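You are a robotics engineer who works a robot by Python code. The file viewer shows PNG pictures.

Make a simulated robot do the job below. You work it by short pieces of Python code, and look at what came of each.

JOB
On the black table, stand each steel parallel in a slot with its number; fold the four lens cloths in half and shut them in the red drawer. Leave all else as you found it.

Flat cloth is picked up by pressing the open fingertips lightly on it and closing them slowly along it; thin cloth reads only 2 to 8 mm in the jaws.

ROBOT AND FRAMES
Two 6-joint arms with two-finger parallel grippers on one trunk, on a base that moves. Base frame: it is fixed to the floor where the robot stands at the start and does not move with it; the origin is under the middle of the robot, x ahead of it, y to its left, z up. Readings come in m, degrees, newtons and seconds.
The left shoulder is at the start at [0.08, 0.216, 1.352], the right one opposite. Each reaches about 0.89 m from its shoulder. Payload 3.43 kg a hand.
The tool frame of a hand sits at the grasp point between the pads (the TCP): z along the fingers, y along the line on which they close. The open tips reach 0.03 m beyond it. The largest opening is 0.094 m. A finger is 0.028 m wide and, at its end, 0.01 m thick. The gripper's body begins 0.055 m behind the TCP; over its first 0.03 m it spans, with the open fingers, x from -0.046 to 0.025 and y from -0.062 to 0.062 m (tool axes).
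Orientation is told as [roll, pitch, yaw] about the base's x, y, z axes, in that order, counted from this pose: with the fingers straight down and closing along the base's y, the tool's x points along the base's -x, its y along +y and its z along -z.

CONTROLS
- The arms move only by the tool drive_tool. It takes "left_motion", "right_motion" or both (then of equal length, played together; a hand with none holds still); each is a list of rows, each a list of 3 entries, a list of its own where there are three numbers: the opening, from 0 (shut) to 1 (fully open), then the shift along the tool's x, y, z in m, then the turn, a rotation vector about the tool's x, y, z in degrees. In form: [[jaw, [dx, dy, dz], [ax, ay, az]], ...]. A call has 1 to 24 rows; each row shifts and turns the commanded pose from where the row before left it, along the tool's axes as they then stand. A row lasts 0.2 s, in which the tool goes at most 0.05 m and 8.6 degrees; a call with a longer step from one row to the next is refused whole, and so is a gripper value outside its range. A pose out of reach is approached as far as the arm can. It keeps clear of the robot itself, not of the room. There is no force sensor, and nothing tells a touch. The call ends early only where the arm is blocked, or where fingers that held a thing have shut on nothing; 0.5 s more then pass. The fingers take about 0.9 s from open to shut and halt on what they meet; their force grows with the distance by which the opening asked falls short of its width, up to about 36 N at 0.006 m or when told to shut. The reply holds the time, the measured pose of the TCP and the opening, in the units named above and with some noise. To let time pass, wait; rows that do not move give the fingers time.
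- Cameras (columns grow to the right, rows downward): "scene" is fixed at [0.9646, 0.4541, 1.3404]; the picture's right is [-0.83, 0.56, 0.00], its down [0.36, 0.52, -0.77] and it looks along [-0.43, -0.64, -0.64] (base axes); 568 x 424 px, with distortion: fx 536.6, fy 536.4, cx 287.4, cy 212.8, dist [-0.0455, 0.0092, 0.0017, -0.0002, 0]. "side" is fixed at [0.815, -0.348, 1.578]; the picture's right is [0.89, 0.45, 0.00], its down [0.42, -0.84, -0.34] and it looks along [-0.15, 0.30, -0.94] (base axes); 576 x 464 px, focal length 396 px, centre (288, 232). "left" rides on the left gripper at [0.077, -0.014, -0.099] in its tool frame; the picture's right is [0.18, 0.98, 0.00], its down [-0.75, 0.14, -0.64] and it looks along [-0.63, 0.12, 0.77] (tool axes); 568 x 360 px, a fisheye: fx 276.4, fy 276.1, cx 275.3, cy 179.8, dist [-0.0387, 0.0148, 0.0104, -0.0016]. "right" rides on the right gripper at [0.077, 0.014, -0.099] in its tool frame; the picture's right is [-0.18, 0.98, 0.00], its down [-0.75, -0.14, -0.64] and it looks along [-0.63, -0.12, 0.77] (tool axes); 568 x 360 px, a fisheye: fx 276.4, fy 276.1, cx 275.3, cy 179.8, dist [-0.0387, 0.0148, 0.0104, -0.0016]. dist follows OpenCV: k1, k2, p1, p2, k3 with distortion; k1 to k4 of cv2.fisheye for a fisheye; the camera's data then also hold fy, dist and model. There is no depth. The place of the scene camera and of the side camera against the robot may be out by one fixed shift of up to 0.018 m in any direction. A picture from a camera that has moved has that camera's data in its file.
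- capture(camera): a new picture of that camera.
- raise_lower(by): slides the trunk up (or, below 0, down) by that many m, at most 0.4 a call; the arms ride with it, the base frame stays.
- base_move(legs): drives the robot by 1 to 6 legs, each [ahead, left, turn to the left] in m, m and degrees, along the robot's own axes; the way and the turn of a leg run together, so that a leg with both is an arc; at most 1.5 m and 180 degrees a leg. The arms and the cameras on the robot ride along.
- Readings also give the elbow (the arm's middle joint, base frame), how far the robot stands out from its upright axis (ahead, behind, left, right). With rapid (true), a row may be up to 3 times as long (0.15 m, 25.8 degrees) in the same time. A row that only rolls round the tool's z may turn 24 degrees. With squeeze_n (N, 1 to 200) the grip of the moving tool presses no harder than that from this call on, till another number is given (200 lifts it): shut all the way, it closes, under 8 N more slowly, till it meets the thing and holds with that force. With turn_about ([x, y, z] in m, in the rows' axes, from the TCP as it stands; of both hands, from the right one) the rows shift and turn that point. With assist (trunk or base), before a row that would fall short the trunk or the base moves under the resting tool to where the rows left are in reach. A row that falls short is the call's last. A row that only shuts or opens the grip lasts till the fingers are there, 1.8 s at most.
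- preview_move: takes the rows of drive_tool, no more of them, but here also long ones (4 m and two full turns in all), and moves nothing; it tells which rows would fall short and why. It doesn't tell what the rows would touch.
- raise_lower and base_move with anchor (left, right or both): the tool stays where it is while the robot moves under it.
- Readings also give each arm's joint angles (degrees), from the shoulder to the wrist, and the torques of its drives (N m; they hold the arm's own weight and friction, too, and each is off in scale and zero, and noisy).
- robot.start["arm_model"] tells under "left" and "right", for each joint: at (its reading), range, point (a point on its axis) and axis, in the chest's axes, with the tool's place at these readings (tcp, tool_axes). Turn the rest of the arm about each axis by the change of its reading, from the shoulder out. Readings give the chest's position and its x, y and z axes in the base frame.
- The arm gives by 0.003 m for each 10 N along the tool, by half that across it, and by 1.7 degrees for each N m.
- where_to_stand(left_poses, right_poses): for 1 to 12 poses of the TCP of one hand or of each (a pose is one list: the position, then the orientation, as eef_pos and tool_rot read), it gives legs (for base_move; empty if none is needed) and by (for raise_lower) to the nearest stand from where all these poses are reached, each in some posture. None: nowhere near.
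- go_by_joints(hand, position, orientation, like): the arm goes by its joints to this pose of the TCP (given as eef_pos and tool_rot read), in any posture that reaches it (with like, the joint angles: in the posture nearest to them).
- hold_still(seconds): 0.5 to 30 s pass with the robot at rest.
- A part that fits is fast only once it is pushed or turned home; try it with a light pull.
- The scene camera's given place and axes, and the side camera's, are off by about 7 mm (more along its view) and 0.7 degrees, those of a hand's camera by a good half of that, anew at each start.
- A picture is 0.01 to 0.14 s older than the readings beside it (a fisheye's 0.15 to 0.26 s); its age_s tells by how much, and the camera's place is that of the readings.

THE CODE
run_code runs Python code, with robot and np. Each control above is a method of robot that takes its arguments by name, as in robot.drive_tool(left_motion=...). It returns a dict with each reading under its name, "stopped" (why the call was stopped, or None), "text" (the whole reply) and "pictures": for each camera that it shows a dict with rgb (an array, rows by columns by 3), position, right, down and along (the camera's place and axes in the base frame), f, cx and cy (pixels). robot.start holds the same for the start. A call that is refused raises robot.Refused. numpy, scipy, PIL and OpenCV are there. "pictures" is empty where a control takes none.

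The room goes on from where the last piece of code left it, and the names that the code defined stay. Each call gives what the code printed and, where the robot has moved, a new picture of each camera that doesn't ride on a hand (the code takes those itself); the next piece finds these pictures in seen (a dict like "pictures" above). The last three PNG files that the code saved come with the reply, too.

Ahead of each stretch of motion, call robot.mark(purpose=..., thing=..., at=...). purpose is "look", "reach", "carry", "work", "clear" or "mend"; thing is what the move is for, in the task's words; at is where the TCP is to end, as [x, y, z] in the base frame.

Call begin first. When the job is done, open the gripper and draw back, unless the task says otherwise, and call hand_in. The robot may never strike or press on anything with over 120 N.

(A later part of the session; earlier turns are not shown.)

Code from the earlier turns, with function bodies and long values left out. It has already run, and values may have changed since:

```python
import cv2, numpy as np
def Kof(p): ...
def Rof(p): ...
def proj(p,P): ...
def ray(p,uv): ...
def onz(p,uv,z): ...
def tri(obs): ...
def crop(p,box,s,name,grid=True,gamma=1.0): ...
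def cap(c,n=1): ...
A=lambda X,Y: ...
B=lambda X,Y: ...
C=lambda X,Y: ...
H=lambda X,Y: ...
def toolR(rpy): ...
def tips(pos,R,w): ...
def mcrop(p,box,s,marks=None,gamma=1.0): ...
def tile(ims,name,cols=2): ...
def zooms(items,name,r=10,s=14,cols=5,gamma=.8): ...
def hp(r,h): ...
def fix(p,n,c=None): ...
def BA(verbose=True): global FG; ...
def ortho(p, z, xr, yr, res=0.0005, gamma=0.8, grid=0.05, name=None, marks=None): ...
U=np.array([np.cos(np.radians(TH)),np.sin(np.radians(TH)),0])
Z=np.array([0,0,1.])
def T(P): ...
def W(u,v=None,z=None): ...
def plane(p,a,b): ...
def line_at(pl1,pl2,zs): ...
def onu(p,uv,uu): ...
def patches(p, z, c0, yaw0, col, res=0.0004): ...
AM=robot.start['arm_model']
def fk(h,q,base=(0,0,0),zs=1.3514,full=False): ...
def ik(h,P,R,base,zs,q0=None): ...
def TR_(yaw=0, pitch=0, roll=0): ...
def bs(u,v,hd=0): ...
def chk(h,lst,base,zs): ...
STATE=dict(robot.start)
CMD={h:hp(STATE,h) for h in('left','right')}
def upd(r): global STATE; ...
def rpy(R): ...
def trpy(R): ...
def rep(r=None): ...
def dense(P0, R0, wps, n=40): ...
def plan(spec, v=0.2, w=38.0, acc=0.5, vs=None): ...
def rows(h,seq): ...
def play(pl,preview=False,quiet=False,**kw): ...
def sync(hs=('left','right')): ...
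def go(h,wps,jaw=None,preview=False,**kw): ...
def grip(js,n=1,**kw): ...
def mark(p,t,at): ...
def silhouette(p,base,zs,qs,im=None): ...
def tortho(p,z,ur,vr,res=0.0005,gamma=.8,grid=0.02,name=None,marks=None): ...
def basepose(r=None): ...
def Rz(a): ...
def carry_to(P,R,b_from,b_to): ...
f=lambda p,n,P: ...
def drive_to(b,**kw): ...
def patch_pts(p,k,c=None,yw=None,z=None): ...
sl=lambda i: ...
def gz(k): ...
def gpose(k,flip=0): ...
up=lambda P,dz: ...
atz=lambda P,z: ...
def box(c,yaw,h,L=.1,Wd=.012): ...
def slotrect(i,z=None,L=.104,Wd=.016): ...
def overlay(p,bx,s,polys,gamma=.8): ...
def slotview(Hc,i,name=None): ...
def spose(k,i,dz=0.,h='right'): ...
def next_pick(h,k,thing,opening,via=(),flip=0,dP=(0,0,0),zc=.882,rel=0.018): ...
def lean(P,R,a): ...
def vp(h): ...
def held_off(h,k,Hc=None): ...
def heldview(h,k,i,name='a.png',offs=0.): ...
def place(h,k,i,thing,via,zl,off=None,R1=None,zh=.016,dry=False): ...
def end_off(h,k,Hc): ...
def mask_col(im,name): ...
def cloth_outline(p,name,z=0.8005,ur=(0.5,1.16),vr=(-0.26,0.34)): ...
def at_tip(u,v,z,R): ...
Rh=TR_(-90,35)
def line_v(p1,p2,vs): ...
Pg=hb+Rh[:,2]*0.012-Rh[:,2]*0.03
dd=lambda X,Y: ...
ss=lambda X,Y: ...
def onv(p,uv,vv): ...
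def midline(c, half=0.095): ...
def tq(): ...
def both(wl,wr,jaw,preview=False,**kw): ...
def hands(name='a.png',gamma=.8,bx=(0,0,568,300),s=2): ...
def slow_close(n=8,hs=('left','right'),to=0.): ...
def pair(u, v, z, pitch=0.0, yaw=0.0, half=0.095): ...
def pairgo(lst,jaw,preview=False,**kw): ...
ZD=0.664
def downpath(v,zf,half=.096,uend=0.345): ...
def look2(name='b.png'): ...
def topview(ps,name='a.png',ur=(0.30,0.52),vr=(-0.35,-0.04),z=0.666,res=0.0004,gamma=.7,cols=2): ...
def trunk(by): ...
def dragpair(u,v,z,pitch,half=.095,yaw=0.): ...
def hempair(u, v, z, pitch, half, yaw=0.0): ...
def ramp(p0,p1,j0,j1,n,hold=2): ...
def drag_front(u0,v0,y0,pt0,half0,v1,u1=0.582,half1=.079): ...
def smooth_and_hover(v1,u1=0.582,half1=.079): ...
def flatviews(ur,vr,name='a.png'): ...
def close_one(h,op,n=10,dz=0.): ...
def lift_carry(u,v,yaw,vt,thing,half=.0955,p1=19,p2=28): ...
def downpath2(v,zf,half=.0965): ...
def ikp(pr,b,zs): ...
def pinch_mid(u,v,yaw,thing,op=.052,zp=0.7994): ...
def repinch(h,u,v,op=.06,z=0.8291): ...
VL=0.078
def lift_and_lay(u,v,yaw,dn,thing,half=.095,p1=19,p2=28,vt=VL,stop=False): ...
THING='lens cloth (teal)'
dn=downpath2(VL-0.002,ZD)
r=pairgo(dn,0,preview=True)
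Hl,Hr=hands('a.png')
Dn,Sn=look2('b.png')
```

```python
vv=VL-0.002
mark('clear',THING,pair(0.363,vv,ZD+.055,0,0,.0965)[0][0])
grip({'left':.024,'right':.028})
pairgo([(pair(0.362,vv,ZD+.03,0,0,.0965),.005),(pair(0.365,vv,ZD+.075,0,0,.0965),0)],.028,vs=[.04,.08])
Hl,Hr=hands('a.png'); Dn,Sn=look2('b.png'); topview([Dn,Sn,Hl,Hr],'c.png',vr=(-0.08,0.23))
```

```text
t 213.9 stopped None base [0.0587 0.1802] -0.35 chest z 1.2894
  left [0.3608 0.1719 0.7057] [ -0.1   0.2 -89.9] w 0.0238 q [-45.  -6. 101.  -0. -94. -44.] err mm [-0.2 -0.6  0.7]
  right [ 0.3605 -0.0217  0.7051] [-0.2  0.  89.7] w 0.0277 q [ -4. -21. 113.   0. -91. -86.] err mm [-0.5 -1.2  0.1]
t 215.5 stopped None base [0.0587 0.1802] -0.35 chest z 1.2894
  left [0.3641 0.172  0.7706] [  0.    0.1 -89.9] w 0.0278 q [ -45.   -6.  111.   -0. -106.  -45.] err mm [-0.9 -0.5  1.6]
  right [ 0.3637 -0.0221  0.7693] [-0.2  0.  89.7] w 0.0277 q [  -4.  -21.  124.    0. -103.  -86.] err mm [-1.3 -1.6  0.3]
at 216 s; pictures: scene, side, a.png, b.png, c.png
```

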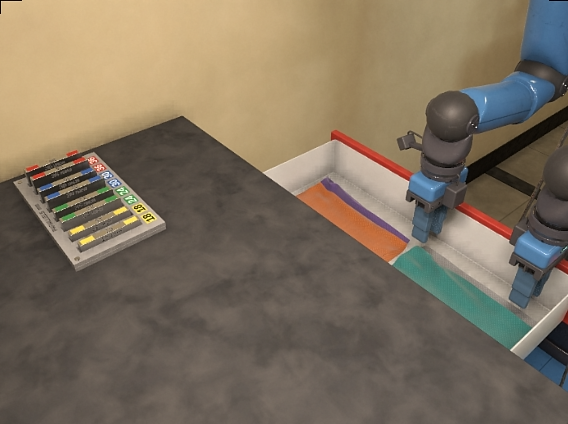

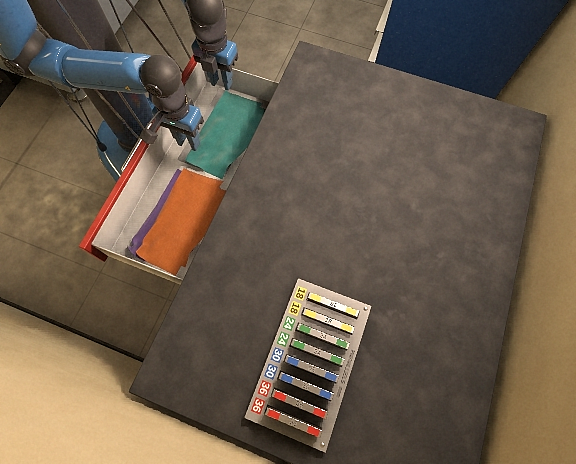

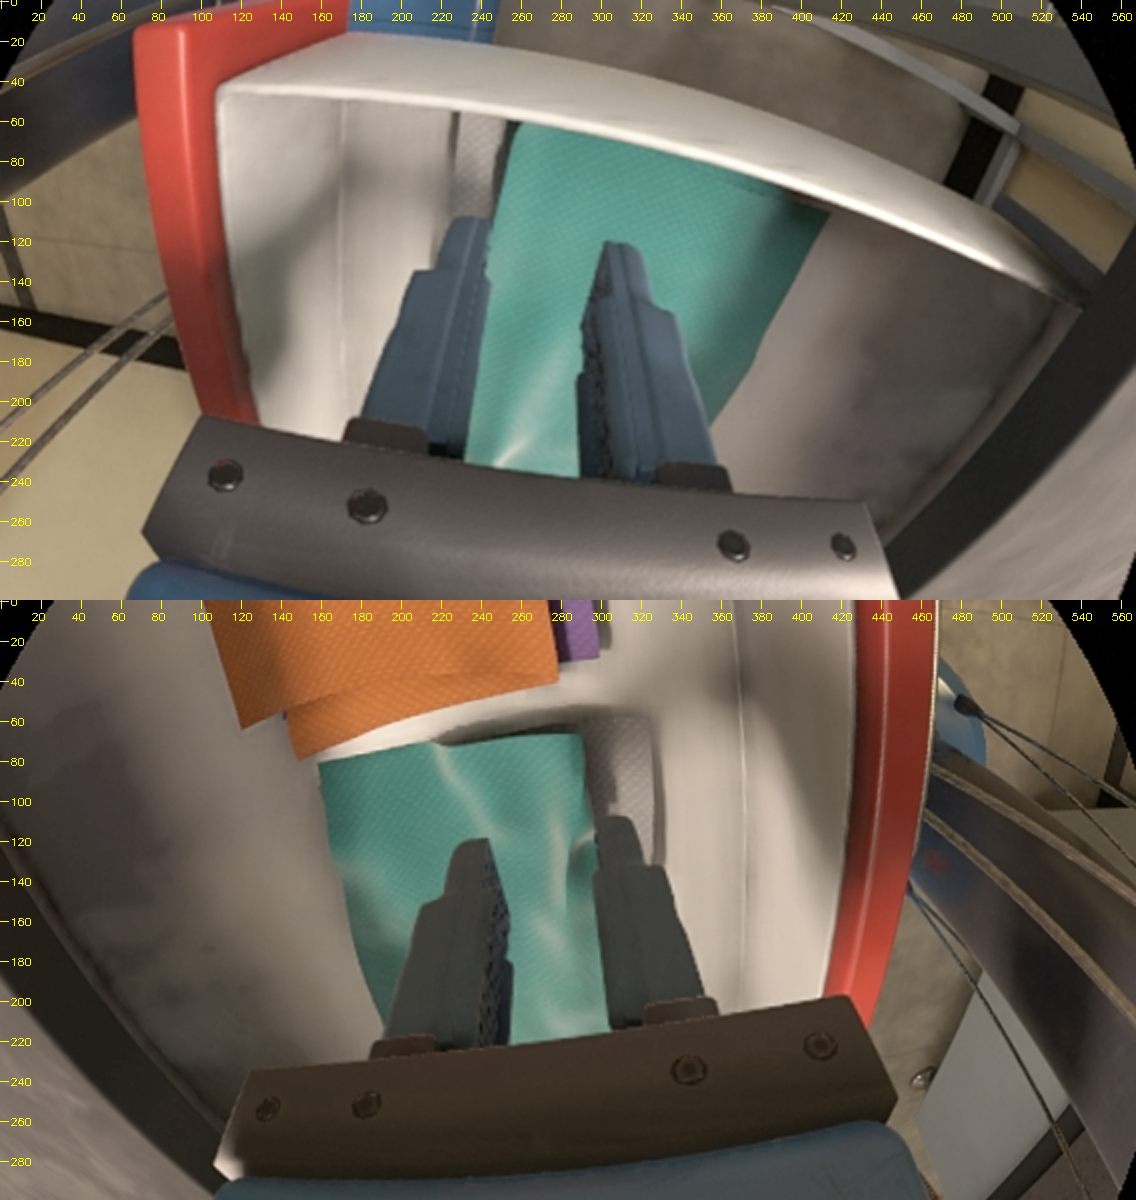

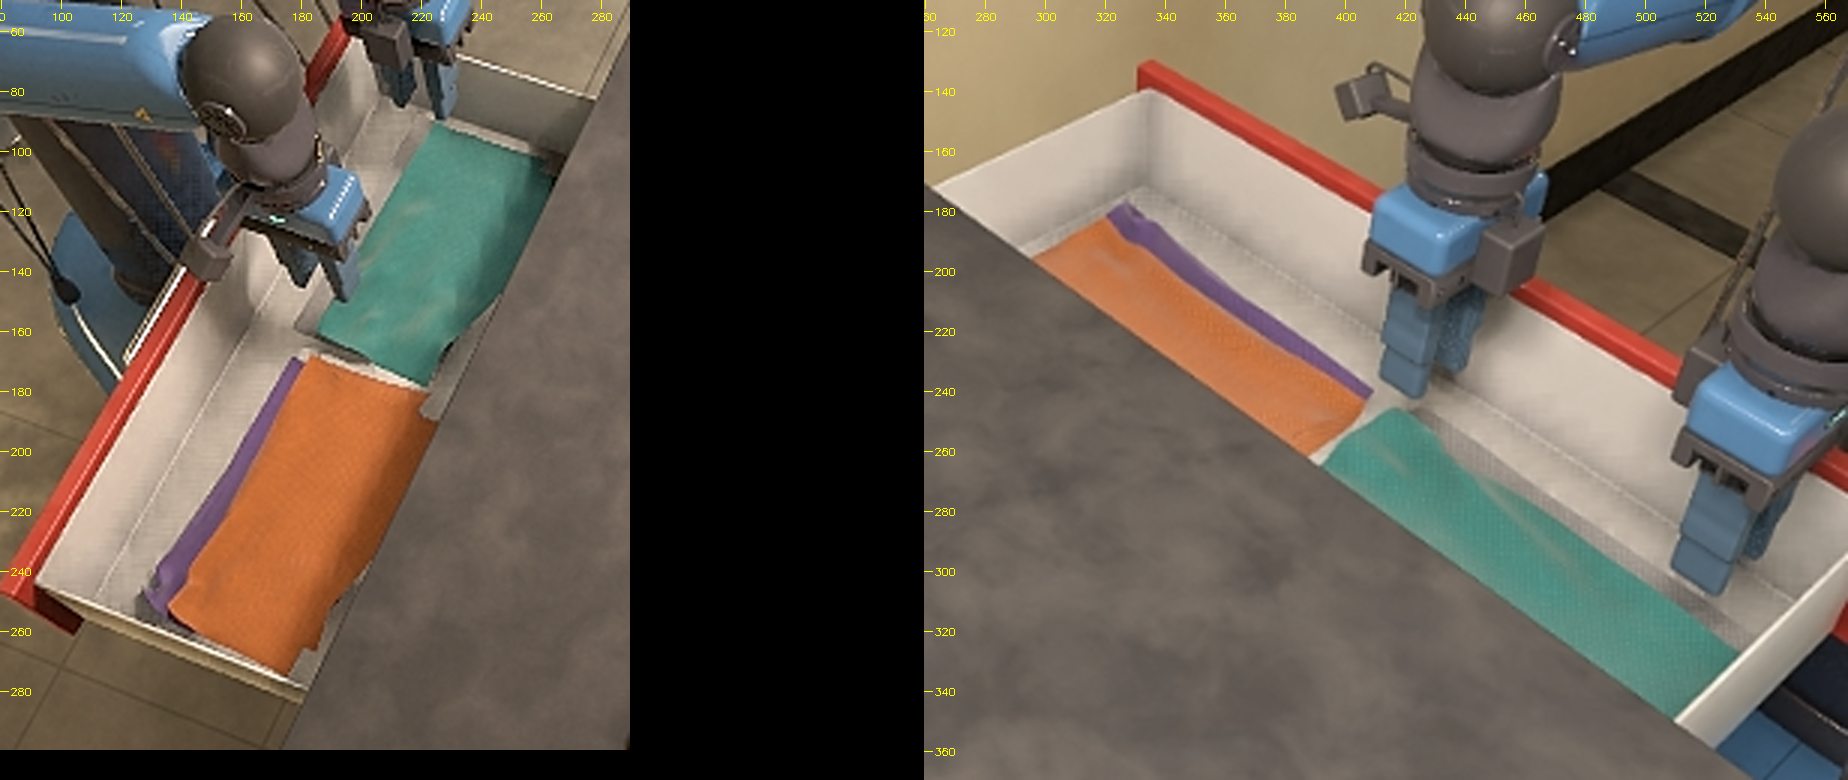

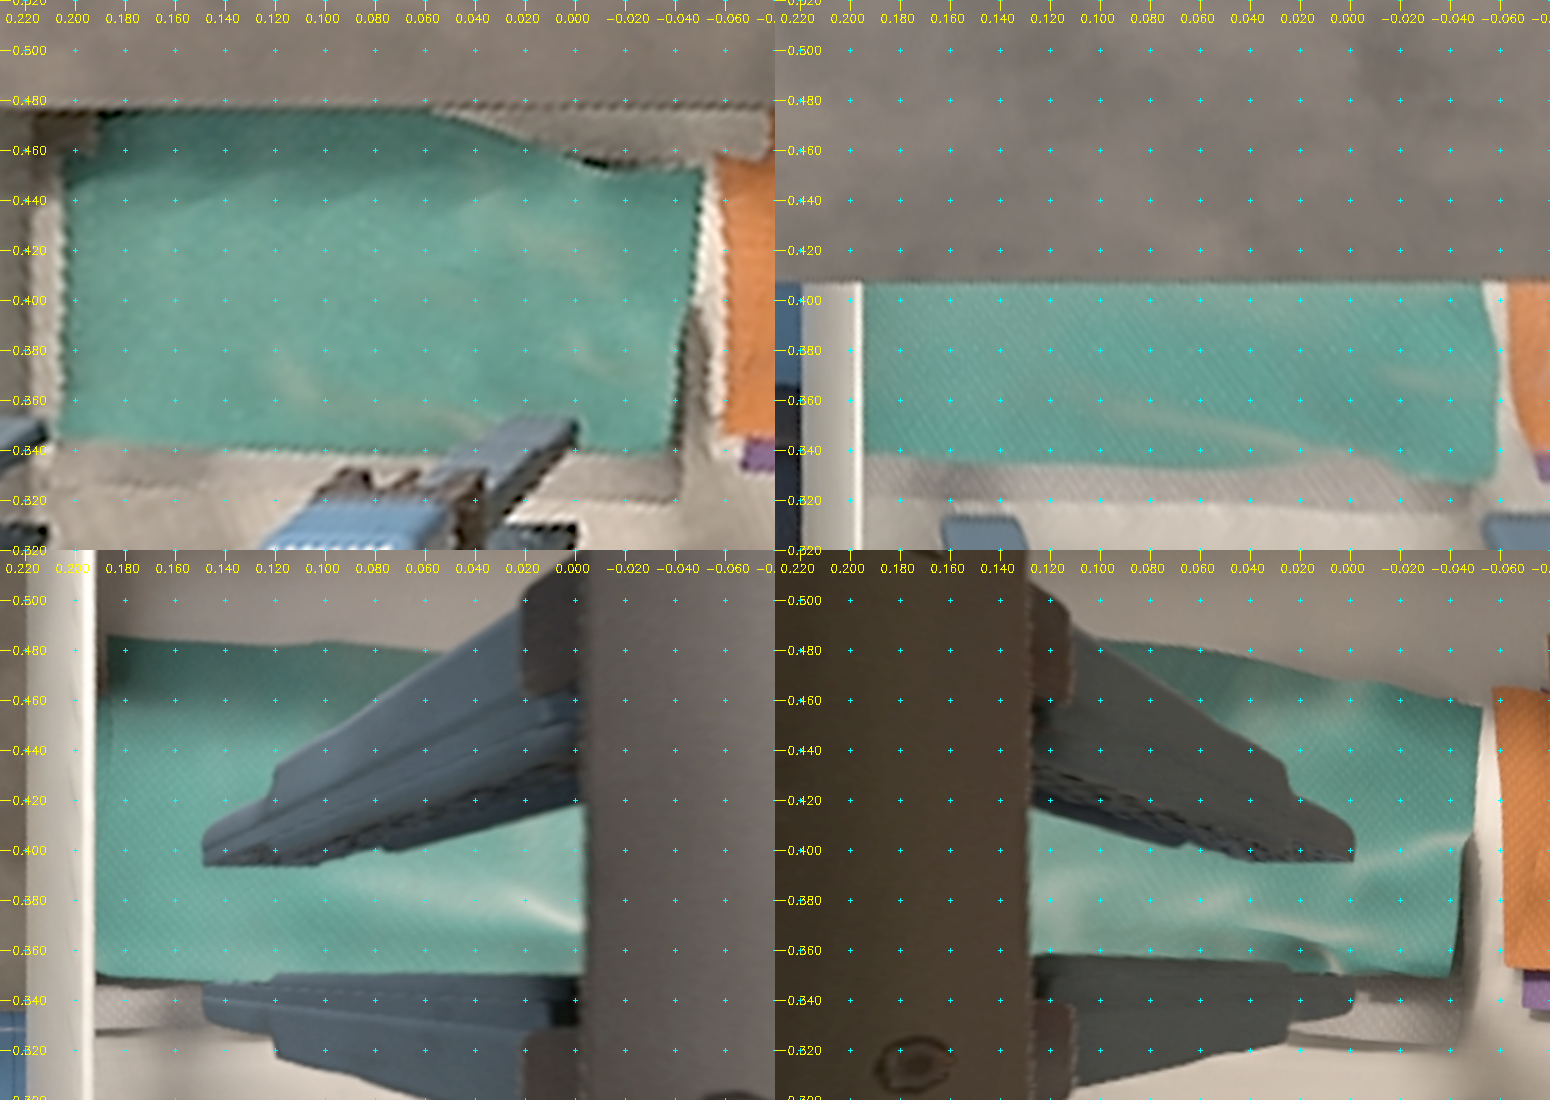

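```python
Hr=fix(cap('right',8),'right'); Hl=fix(cap('left',8),'left'); Dn=fix(cap('side',10),'side'); Sn=fix(cap('scene',8),'scene')
tile([mcrop(Hr,(130,30,350,230),6,gamma=.7)],'a.png',1)
tile([mcrop(Dn,(170,75,280,200),9,gamma=.7),mcrop(Sn,(385,230,485,330),8,gamma=.8)],'b.png')
tile([mcrop(Hl,(320,60,450,170),8,gamma=.55)],'c.png',1)
for nm,obs in {'R crease':[(Dn,(185.5,161)),(Sn,(418,245)),(Hr,(290,67))],'R top corner':[(Dn,(221.5,178)),(Hr,(158,81))]}.items():
    X,e=tri(obs); print(nm,np.round(T(X),4),e)
```

```text
R crease [ 0.3489 -0.0447  0.6849] [0.0029, 0.0031, 0.0003]
R top corner [ 0.4541 -0.0538  0.6728] [0.001, 0.001]
at 216 s; pictures: a.png, b.png, c.png
```

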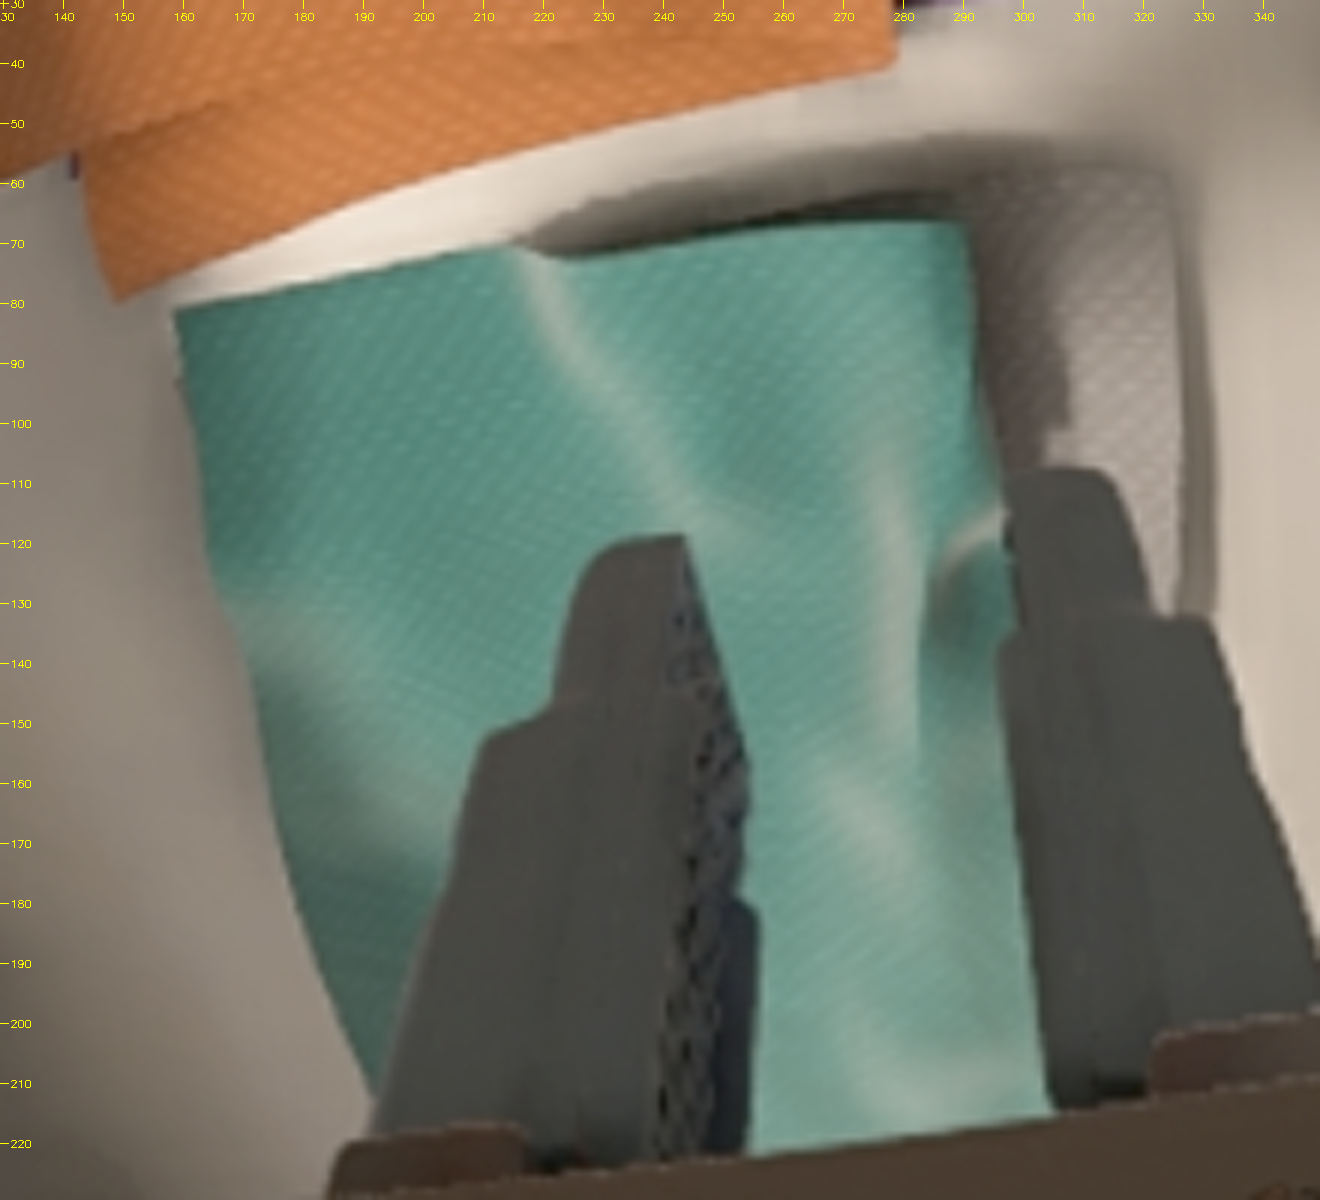

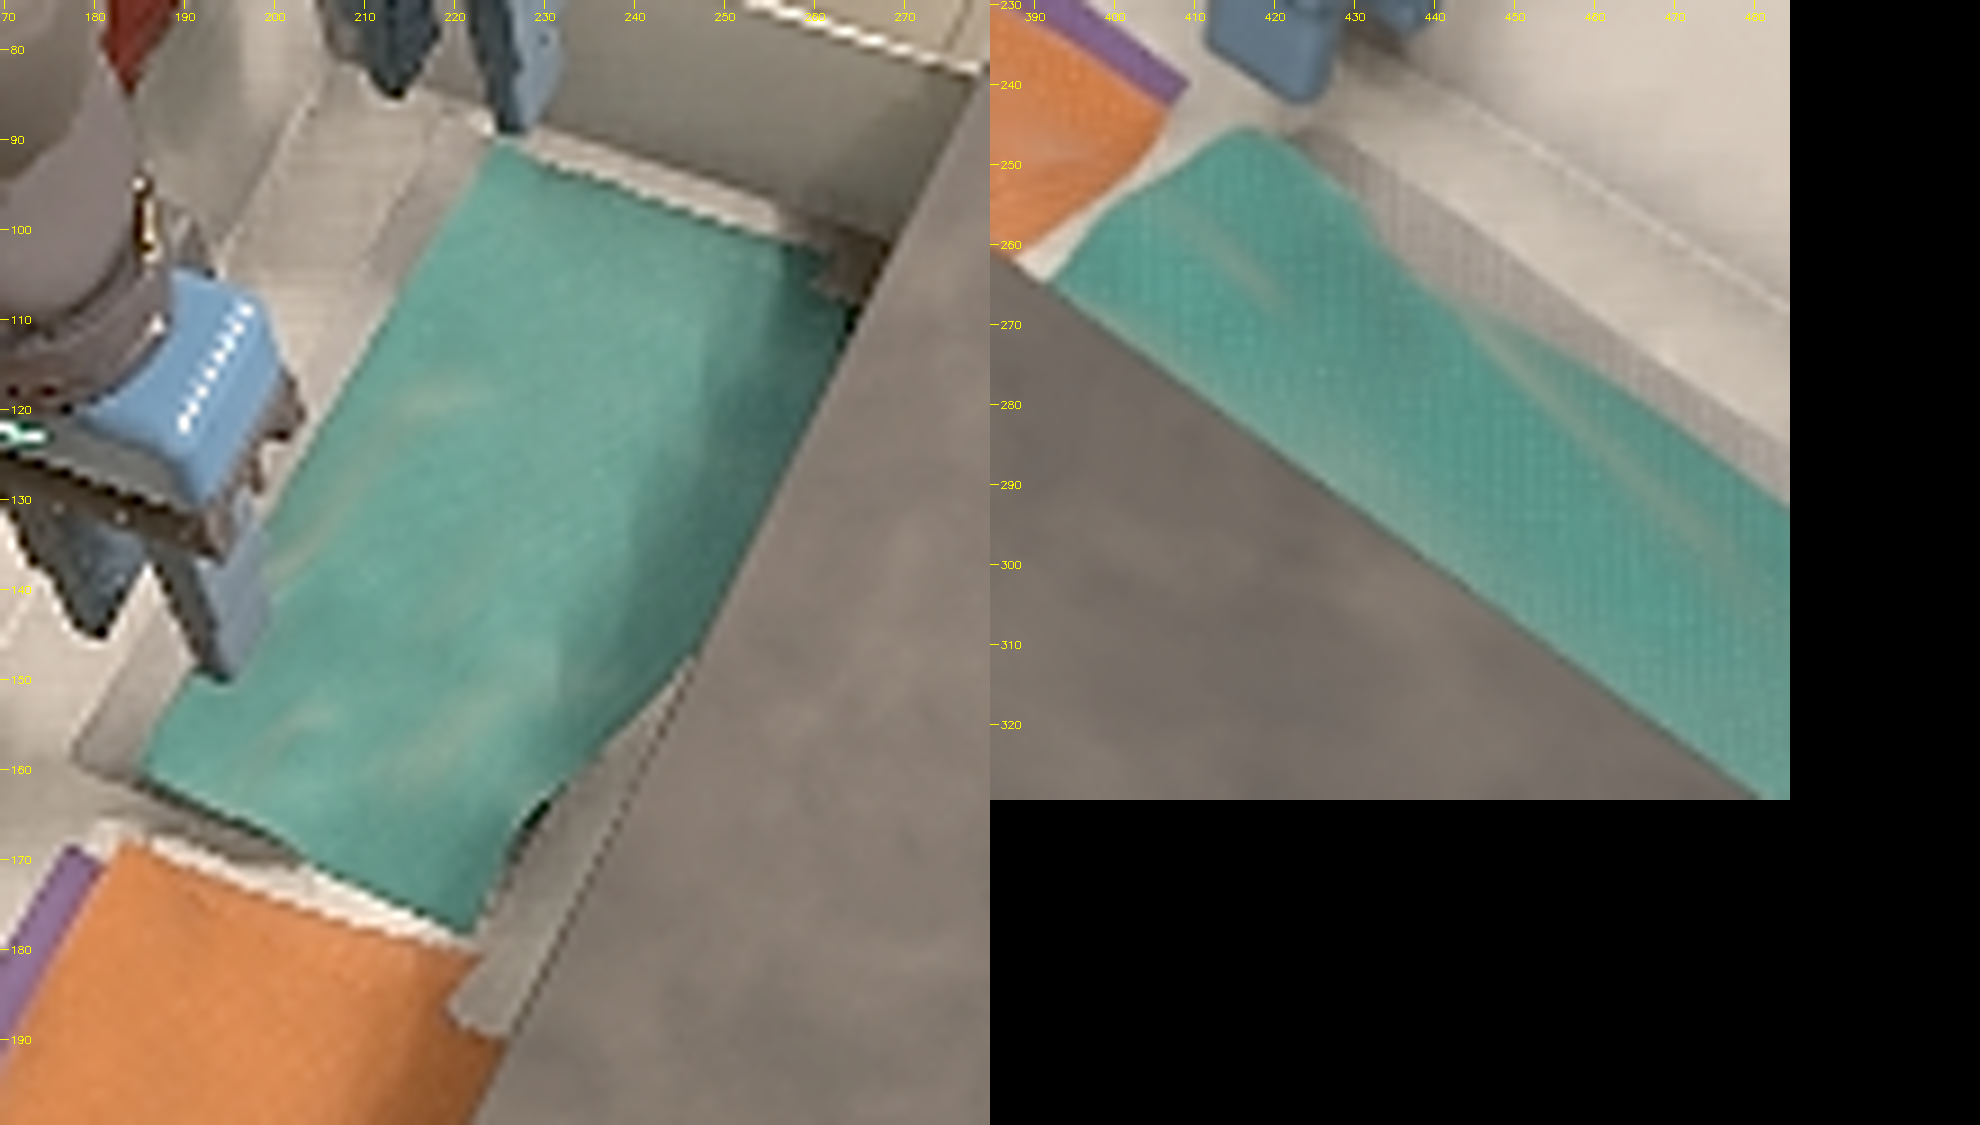

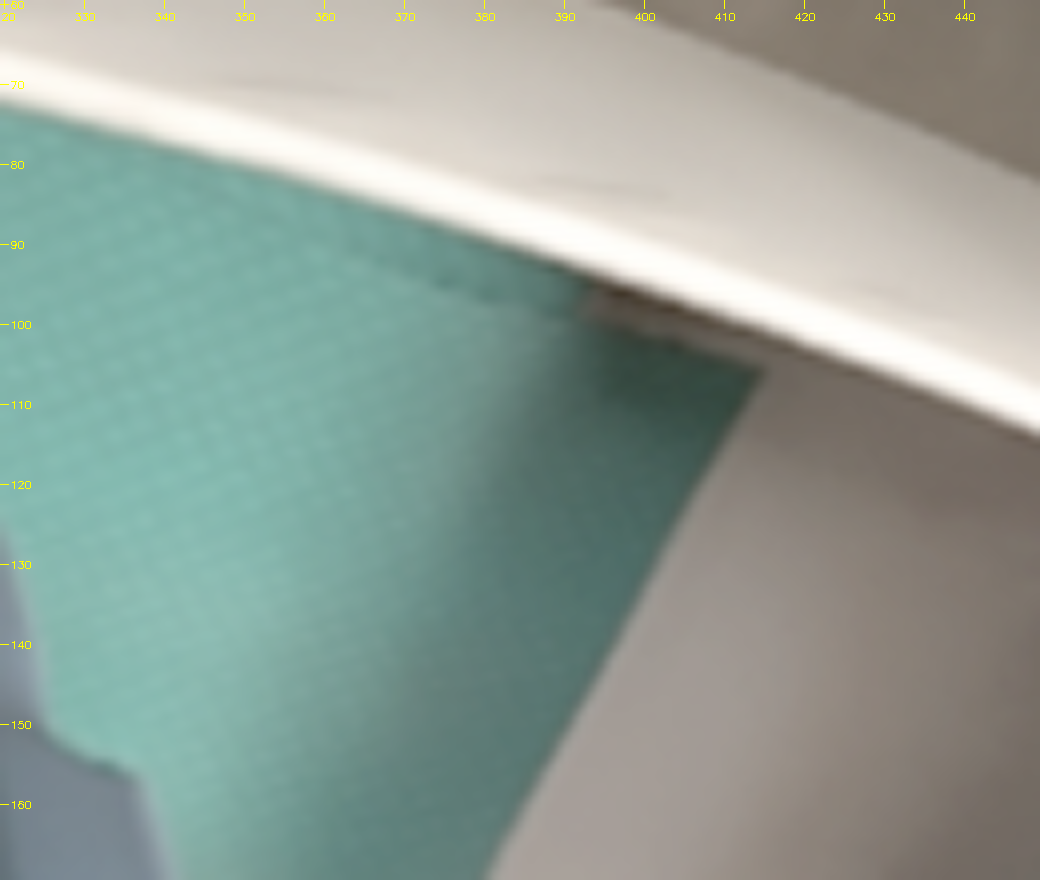

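```python
print(T(Pg), Rh)
```

```text
[ 0.4823 -0.06    0.7197] [[-0.1019  0.8149  0.5706]
 [ 0.9948  0.0835  0.0585]
 [-0.      0.5736 -0.8192]]
at 216 s; pictures: none, as the robot has not moved
```

```python
Rr=TR_(90,35); Po=Pg-U*0.27
zs=STATE['chest position'][2]
print(AM['right']['range'])
for ub in(-0.10,-0.14,-0.18):
    print('base',ub)
    chk('right',[('pre',T(Po-Rr[:,2]*.07),Rr),('open',T(Po),Rr),('mid',T(Po+U*.135),Rr),('shut',T(Pg),Rr),('back',T(Pg-Rr[:,2]*.1),Rr)],bs(ub,0.18),zs)
Dn=fix(cap('side',10),'side')
tile([tortho(Dn,0.705,(0.18,0.32),(-0.2,0.08),0.0004,grid=.02),tortho(Dn,0.764,(0.2,0.34),(-0.4,0.25),0.0008,grid=.02)],'a.png',1)
print(STATE['text'])
```

```text
[[-107.0, 107.0], [-66.0, 124.0], [0.0, 0.0], [2.0, 147.0], [-164.0, 164.0], [-115.0, 115.0], [-172.0, 172.0]]
base -0.1
  r pre      err 0.0000 [  18.  -46.  131.   13.  -52. -113.] elbow [-0.24  0.04  1.01]
  r open     err 0.0000 [  12.  -37.  117.    9.  -46. -106.] elbow [-0.21  0.    0.98]
  r mid      err 0.0000 [  6. -16. 105.   4. -54. -97.] elbow [-0.09 -0.03  0.93]
  r shut     err 0.0000 [  4.   5.  84.   3. -54. -94.] elbow [ 0.05 -0.04  0.93]
  r back     err 0.0000 [  4.  -4. 109.   3. -70. -94.] elbow [-0.01 -0.04  0.93]
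base -0.14
  r pre      err 0.0000 [  12.  -39.  129.    8.  -55. -105.] elbow [-0.26  0.01  0.98]
  r open     err 0.0000 [   9.  -31.  115.    7.  -49. -102.] elbow [-0.21 -0.01  0.96]
  r mid      err 0.0000 [  5. -10. 100.   3. -55. -96.] elbow [-0.09 -0.03  0.93]
  r shut     err 0.0000 [  3.  12.  75.   2. -52. -94.] elbow [ 0.05 -0.04  0.94]
  r back     err 0.0000 [  4.   2. 102.   2. -69. -94.] elbow [-0.01 -0.04  0.93]
base -0.18
  r pre      err 0.0000 [   9.  -32.  126.    6.  -59. -100.] elbow [-0.26 -0.01  0.96]
  r open     err 0.0000 [  7. -25. 111.   5. -52. -99.] elbow [-0.22 -0.02  0.94]
  r mid      err 0.0000 [  4.  -4.  94.   3. -55. -95.] elbow [-0.09 -0.04  0.93]
  r shut     err 0.0000 [  3.  19.  64.   2. -49. -94.] elbow [ 0.05 -0.04  0.96]
  r back     err 0.0000 [  3.   9.  94.   2. -68. -94.] elbow [-0.01 -0.04  0.94]
time_s: 215.5
left_eef_pos: [0.3447, 0.2082, 0.7706]
left_tool_rot: [0.0, 0.1, -84.0]
left_gripper_width: 0.0278
left_joint angles: [-44.9, -5.6, 0.0, 111.3, -0.1, -105.8, -44.9]
left_joint torques: [-0.12, 6.88, -0.29, 6.69, -0.15, -0.05, -0.11]
left_elbow: [0.1, 0.407, 0.925]
right_eef_pos: [0.3641, 0.0151, 0.7693]
right_tool_rot: [-0.2, 0.0, 95.6]
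right_gripper_width: 0.0277
right_joint angles: [-3.5, -20.7, 0.0, 124.0, 0.0, -103.1, -86.4]
right_joint torques: [-0.44, 2.83, -0.02, 6.63, -0.13, 0.02, 0.08]
right_elbow: [0.05, -0.036, 0.937]
left joints allow a turn about the tool's z of: [120.0, -210.0]
right joints allow a turn about the tool's z of: [250.0, -80.0]
trunk travel left (down, up): [-0.621, 0.219]
robot x, y, heading: [0.04, 0.1852, 5.5]
stands out: [0.36, 0.41, 0.38, 0.38]
chest position: [0.0408, 0.1855, 1.2894]
chest axes: [[0.995, 0.0997, -0.0001], [-0.0997, 0.995, 0.0001], [0.0001, -0.0001, 1.0]]
at 216 s; pictures: a.png
```

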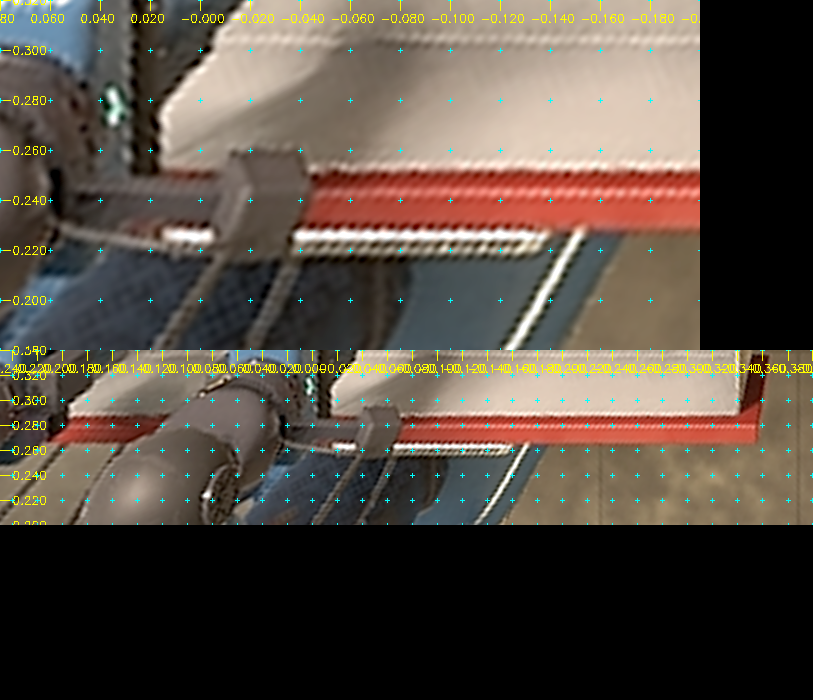

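```python
Pl,Rl=CMD['left']; Pr,Rr0=CMD['right']
Rmid=TR_(90,22)
Pr1=W(0.385,-0.055,0.845); Pl1=W(0.365,0.18,0.85)
spec={'left':([(up(Pl,.04),Rl,.02),(Pl1,Rl,0)],[.028,.094]),'right':([(W(0.368,-0.028,0.81),TR_(90,6),.02),(Pr1,Rmid,0)],.032)}
pl=plan(spec,v=.12)
r=play(pl,preview=True); assert 'every row' in r['text']
mark('clear',THING,Pr1)
play(pl)
b1=bs(-0.16,0.18)
mark('reach','red drawer',carry_to(Pr1,Rmid,basepose(),b1)[0])
drive_to(b1)
Hl,Hr=hands('a.png',bx=(0,0,568,360))
```

```text
5 rows: left hand would fall short: row 4, 5 (row 4: joint 5 at its end (1 is at the shoulder); short by 0.018 m and 0.0 degrees; the last pose is in reach with the trunk moved by 0.05 m; with assist the robot looks for a place from which the rows are in reach)
Traceback (most recent call last):
  File "code88", line 6, in <module>
    r=play(pl,preview=True); assert 'every row' in r['text']
                                    ^^^^^^^^^^^^^^^^^^^^^^^^
AssertionError
at 216 s; pictures: scene, side
```

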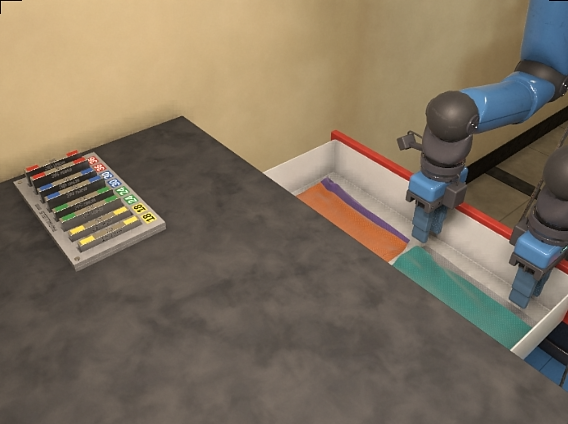

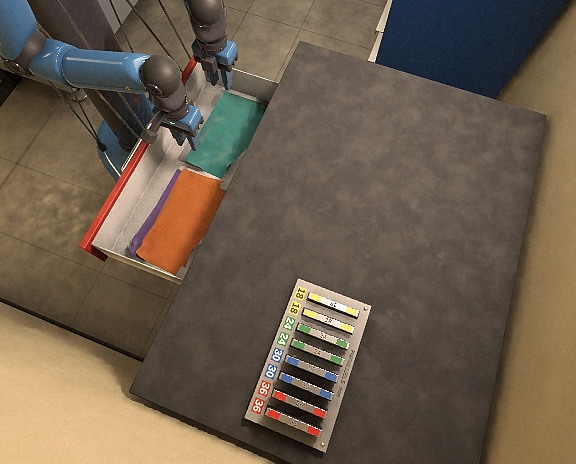

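```python
Pl1=W(0.385,0.175,0.848); Rl1=TR_(-90,16)
spec={'left':([(W(0.368,0.173,0.81),TR_(-90,6),.02),(Pl1,Rl1,0)],[.028,.094]),'right':([(W(0.368,-0.028,0.81),TR_(90,6),.02),(Pr1,Rmid,0)],.032)}
pl=plan(spec,v=.12)
r=play(pl,preview=True); assert 'every row' in r['text']
mark('clear',THING,Pr1)
play(pl)
b1=bs(-0.16,0.18)
mark('reach','red drawer',carry_to(Pr1,Rmid,basepose(),b1)[0])
drive_to(b1)
Hl,Hr=hands('a.png',bx=(0,0,568,360))
```

```text
5 rows: every row is in reach
t 216.9 stopped None base [0.0586 0.1802] -0.35 chest z 1.2894
  left [0.3849 0.1745 0.8495] [ 15.8   0.1 -90. ] w 0.094 q [ -49.   -6.  126.  -13. -108.  -46.] err mm [-0.1 -0.5  1.5]
  right [ 0.3845 -0.0568  0.8458] [-22.    0.   89.9] w 0.0317 q [  7. -28. 140.   3. -90. -97.] err mm [-0.5 -1.8  0.8]
t 218.8 stopped None base [-0.1631  0.1821] -0.25 chest z 1.2894
  left [0.1653 0.1754 0.8482] [ 15.8   0.1 -89.6] w 0.094 q [ -50.   -7.  126.  -13. -108.  -45.] err mm [0. 0. 0.]
  right [ 0.1662 -0.0558  0.844 ] [-21.8   0.1  90. ] w 0.0317 q [  7. -28. 140.   2. -90. -96.] err mm [0. 0. 0.]
chest [-0.1585  0.1798  0.    ] 0.09662560182171465
at 219 s; pictures: scene, side, a.png
```

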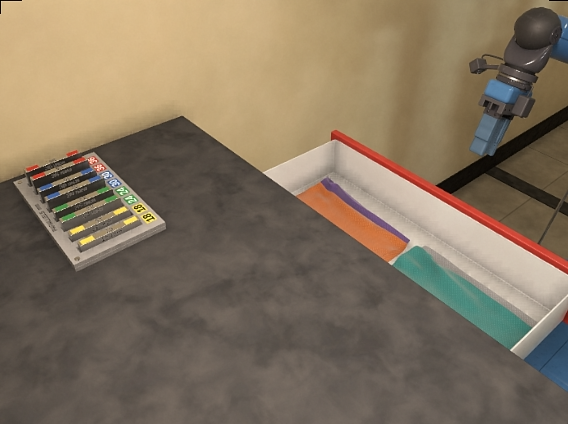

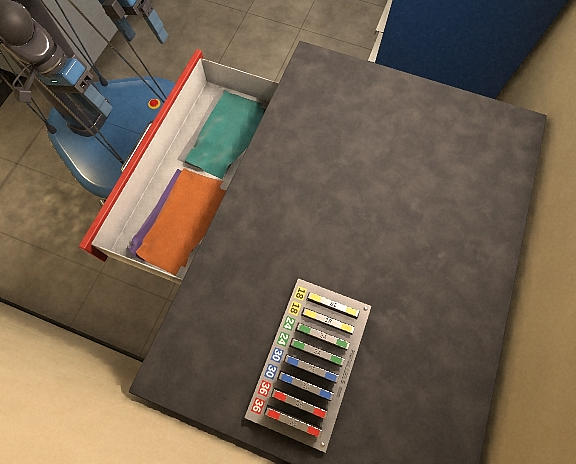

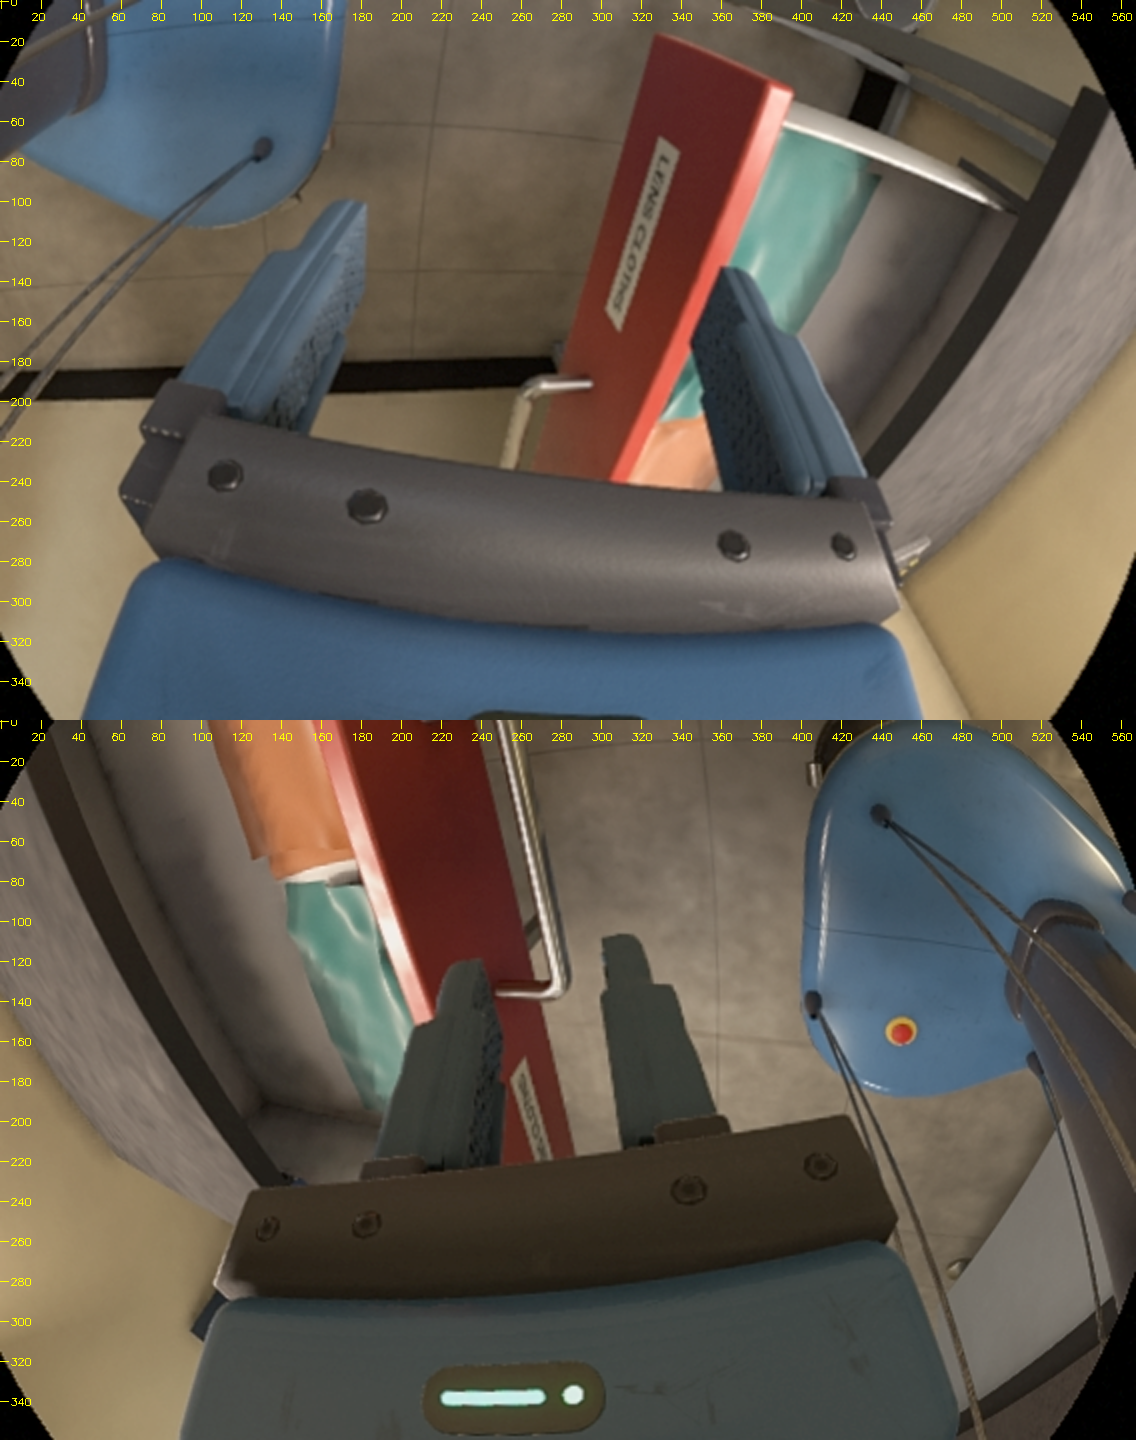

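```python
Dn=fix(cap('side',6),'side'); Sn=fix(cap('scene',4),'scene')
from PIL import Image, ImageDraw
def ov(p,bx,s=5):
    im=Image.fromarray(np.uint8(np.clip(p['rgb'],0,255))).crop(bx).resize(((bx[2]-bx[0])*s,(bx[3]-bx[1])*s),Image.BICUBIC); d=ImageDraw.Draw(im)
    pts=[W(0.2226,v,0.705) for v in np.linspace(-0.14,0.02,9)]+[W(0.266,v,0.764) for v in np.linspace(-0.35,0.23,20)]
    for x,y in proj(p,pts):
        X=(x+.5-bx[0])*s; Y=(y+.5-bx[1])*s; d.ellipse([X-3,Y-3,X+3,Y+3],fill=(0,255,0))
    return im
tile([ov(Hr,(160,0,320,170)),ov(Hl,(230,120,380,260)),ov(Dn,(100,100,190,200),8)],'a.png',3)
```

```text
Traceback (most recent call last):
  File "code90", line 9, in <module>
    tile([ov(Hr,(160,0,320,170)),ov(Hl,(230,120,380,260)),ov(Dn,(100,100,190,200),8)],'a.png',3)
    ~~~~^^^^^^^^^^^^^^^^^^^^^^^^^^^^^^^^^^^^^^^^^^^^^^^^^^^^^^^^^^^^^^^^^^^^^^^^^^^^^^^^^^^^^^^^
  File "code4", line 26, in tile
    h=max(i.shape[0] for i in ims); w=max(i.shape[1] for i in ims); rows=(len(ims)+cols-1)//cols
  File "code4", line 26, in <genexpr>
    h=max(i.shape[0] for i in ims); w=max(i.shape[1] for i in ims); rows=(len(ims)+cols-1)//cols
          ^^^^^^^
AttributeError: 'Image' object has no attribute 'shape'. Did you mean: 'save'?
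at 219 s; pictures: none, as the robot has not moved
```

```python
tile([np.array(x) for x in (ov(Hr,(160,0,320,170)),ov(Hl,(230,120,380,260)),ov(Dn,(100,100,190,200),8))],'a.png',3)
```

```text
at 219 s; pictures: none, as the robot has not moved
```

View a.png

```text
The path a.png is not an absolute path, it should start with `/`. Maybe you meant /a.png?
```

```python
ims=[np.array(x) for x in (ov(Hr,(160,0,320,170)),ov(Hl,(230,120,380,260)),ov(Dn,(100,100,190,200),8))]
print([i.shape for i in ims])
cv=np.zeros((850,sum(i.shape[1] for i in ims),3),np.uint8); x=0
for i in ims: cv[:i.shape[0],x:x+i.shape[1]]=i; x+=i.shape[1]
Image.fromarray(cv).save('ov.png')
```

```text
[(850, 800, 3), (700, 750, 3), (800, 720, 3)]
at 219 s; pictures: none, as the robot has not moved
```

```python
tile(ims[:2],'a.png',2); tile(ims[2:],'b.png',1)
```

```text
at 219 s; pictures: a.png, b.png
```

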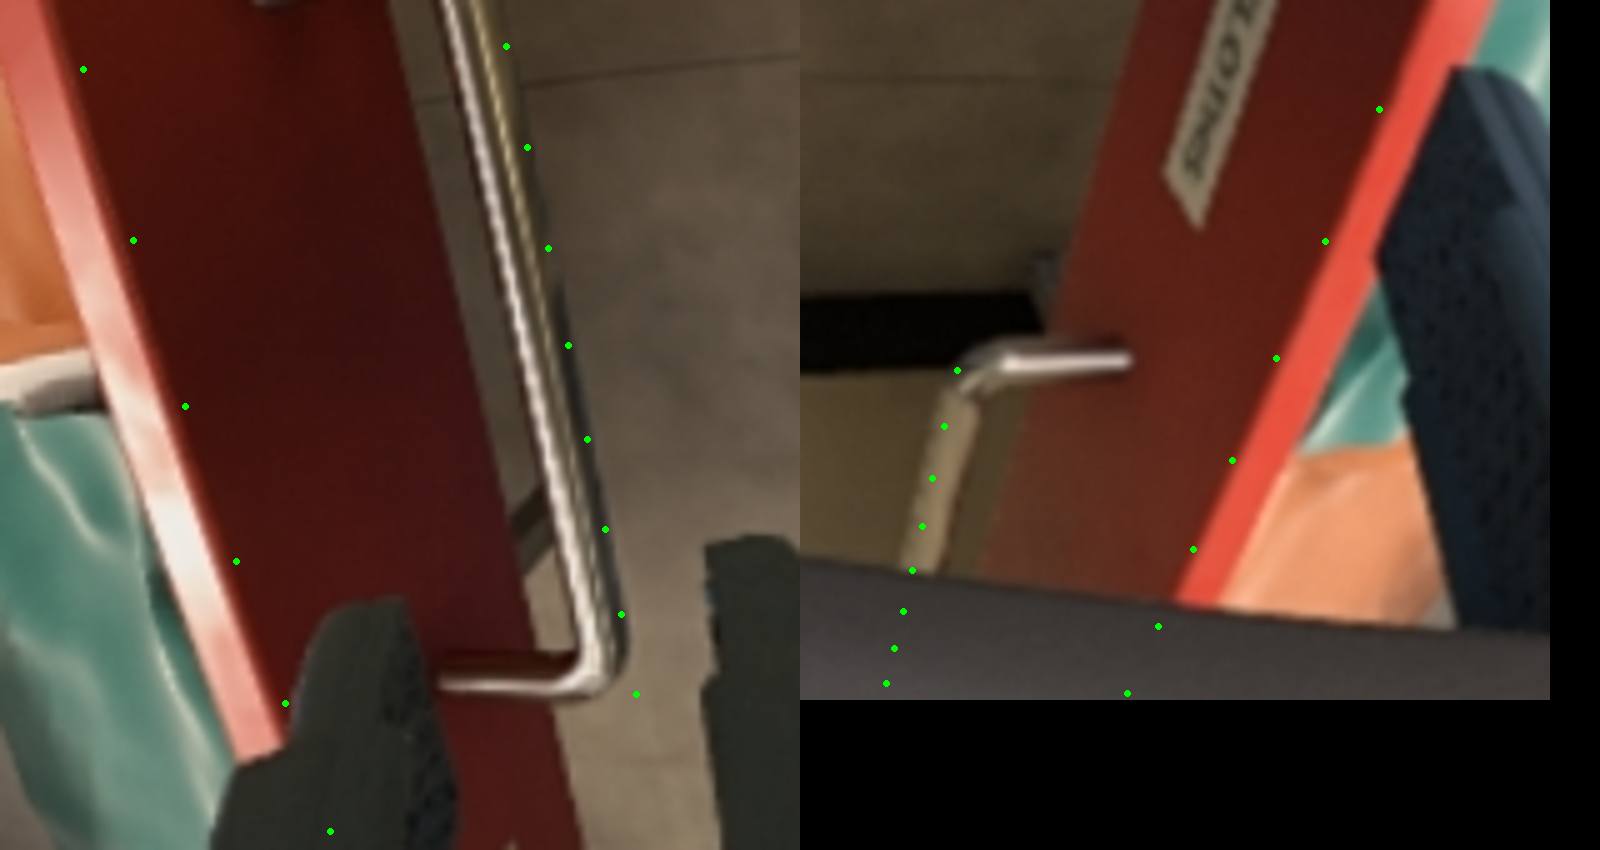

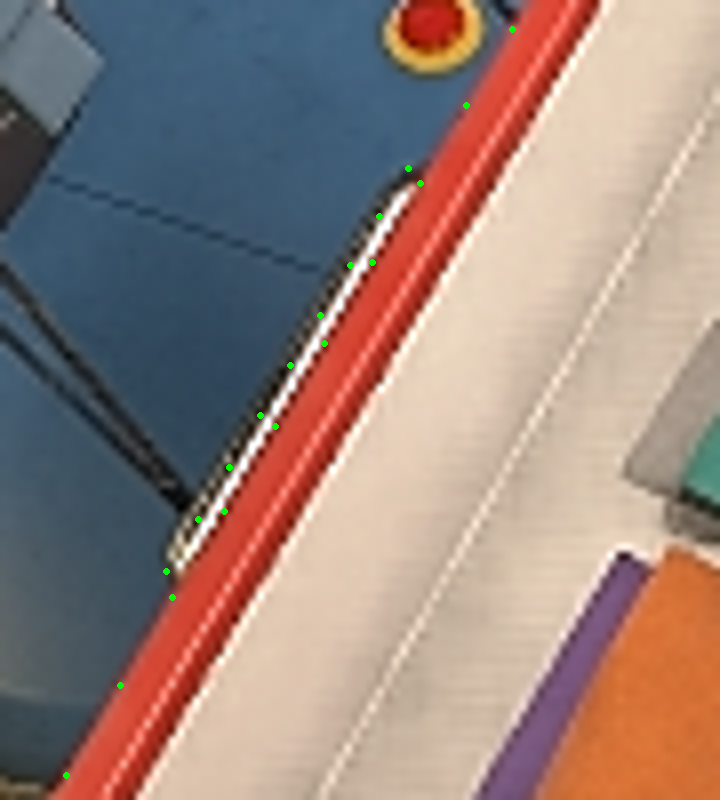

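```python
Po=Pg-U*0.268+Z*0.0005
wps=[(Po-Rr[:,2]*.07,Rr,.02),(Po,Rr,0)]
r=go('right',wps,.034,preview=True); assert 'every row' in r['text']
mark('reach','red drawer',Po)
go('right',wps,.034,vs=[.15,.06]); print(tq())
grip({'right':0.0},squeeze_n=30); print(tq())
Hl,Hr=hands('a.png',bx=(0,0,568,360))
```

```text
6 rows: every row is in reach
t 221.0 stopped None base [-0.1649  0.1792] -0.15 chest z 1.2894
  left [0.1627 0.1754 0.8491] [ 16.    0.1 -89.6] w 0.094 q [ -50.   -7.  126.  -13. -108.  -45.] err mm [-2.6  0.1  0.9]
  right [ 0.2119 -0.0598  0.7209] [-35.   -0.3  90. ] w 0.0347 q [   8.  -28.  113.    6.  -51. -100.] err mm [-2.3  0.2  0.7]
{'left': array([5.93, 6.75]), 'right': array([0.61, 7.28])}
t 222.2 stopped None base [-0.1648  0.1792] -0.15 chest z 1.2894
  left [0.1627 0.1755 0.849 ] [ 16.    0.1 -89.6] w 0.094 q [ -50.   -7.  126.  -13. -108.  -45.] err mm [-2.6  0.2  0.8]
  right [ 0.2131 -0.06    0.7226] [-35.5  -0.1  90.2] w 0.0118 q [   8.  -28.  113.    6.  -50. -101.] err mm [-1.2 -0.   2.4]
{'left': array([5.87, 6.81]), 'right': array([-1.47,  5.53])}
at 222 s; pictures: scene, side, a.png
```

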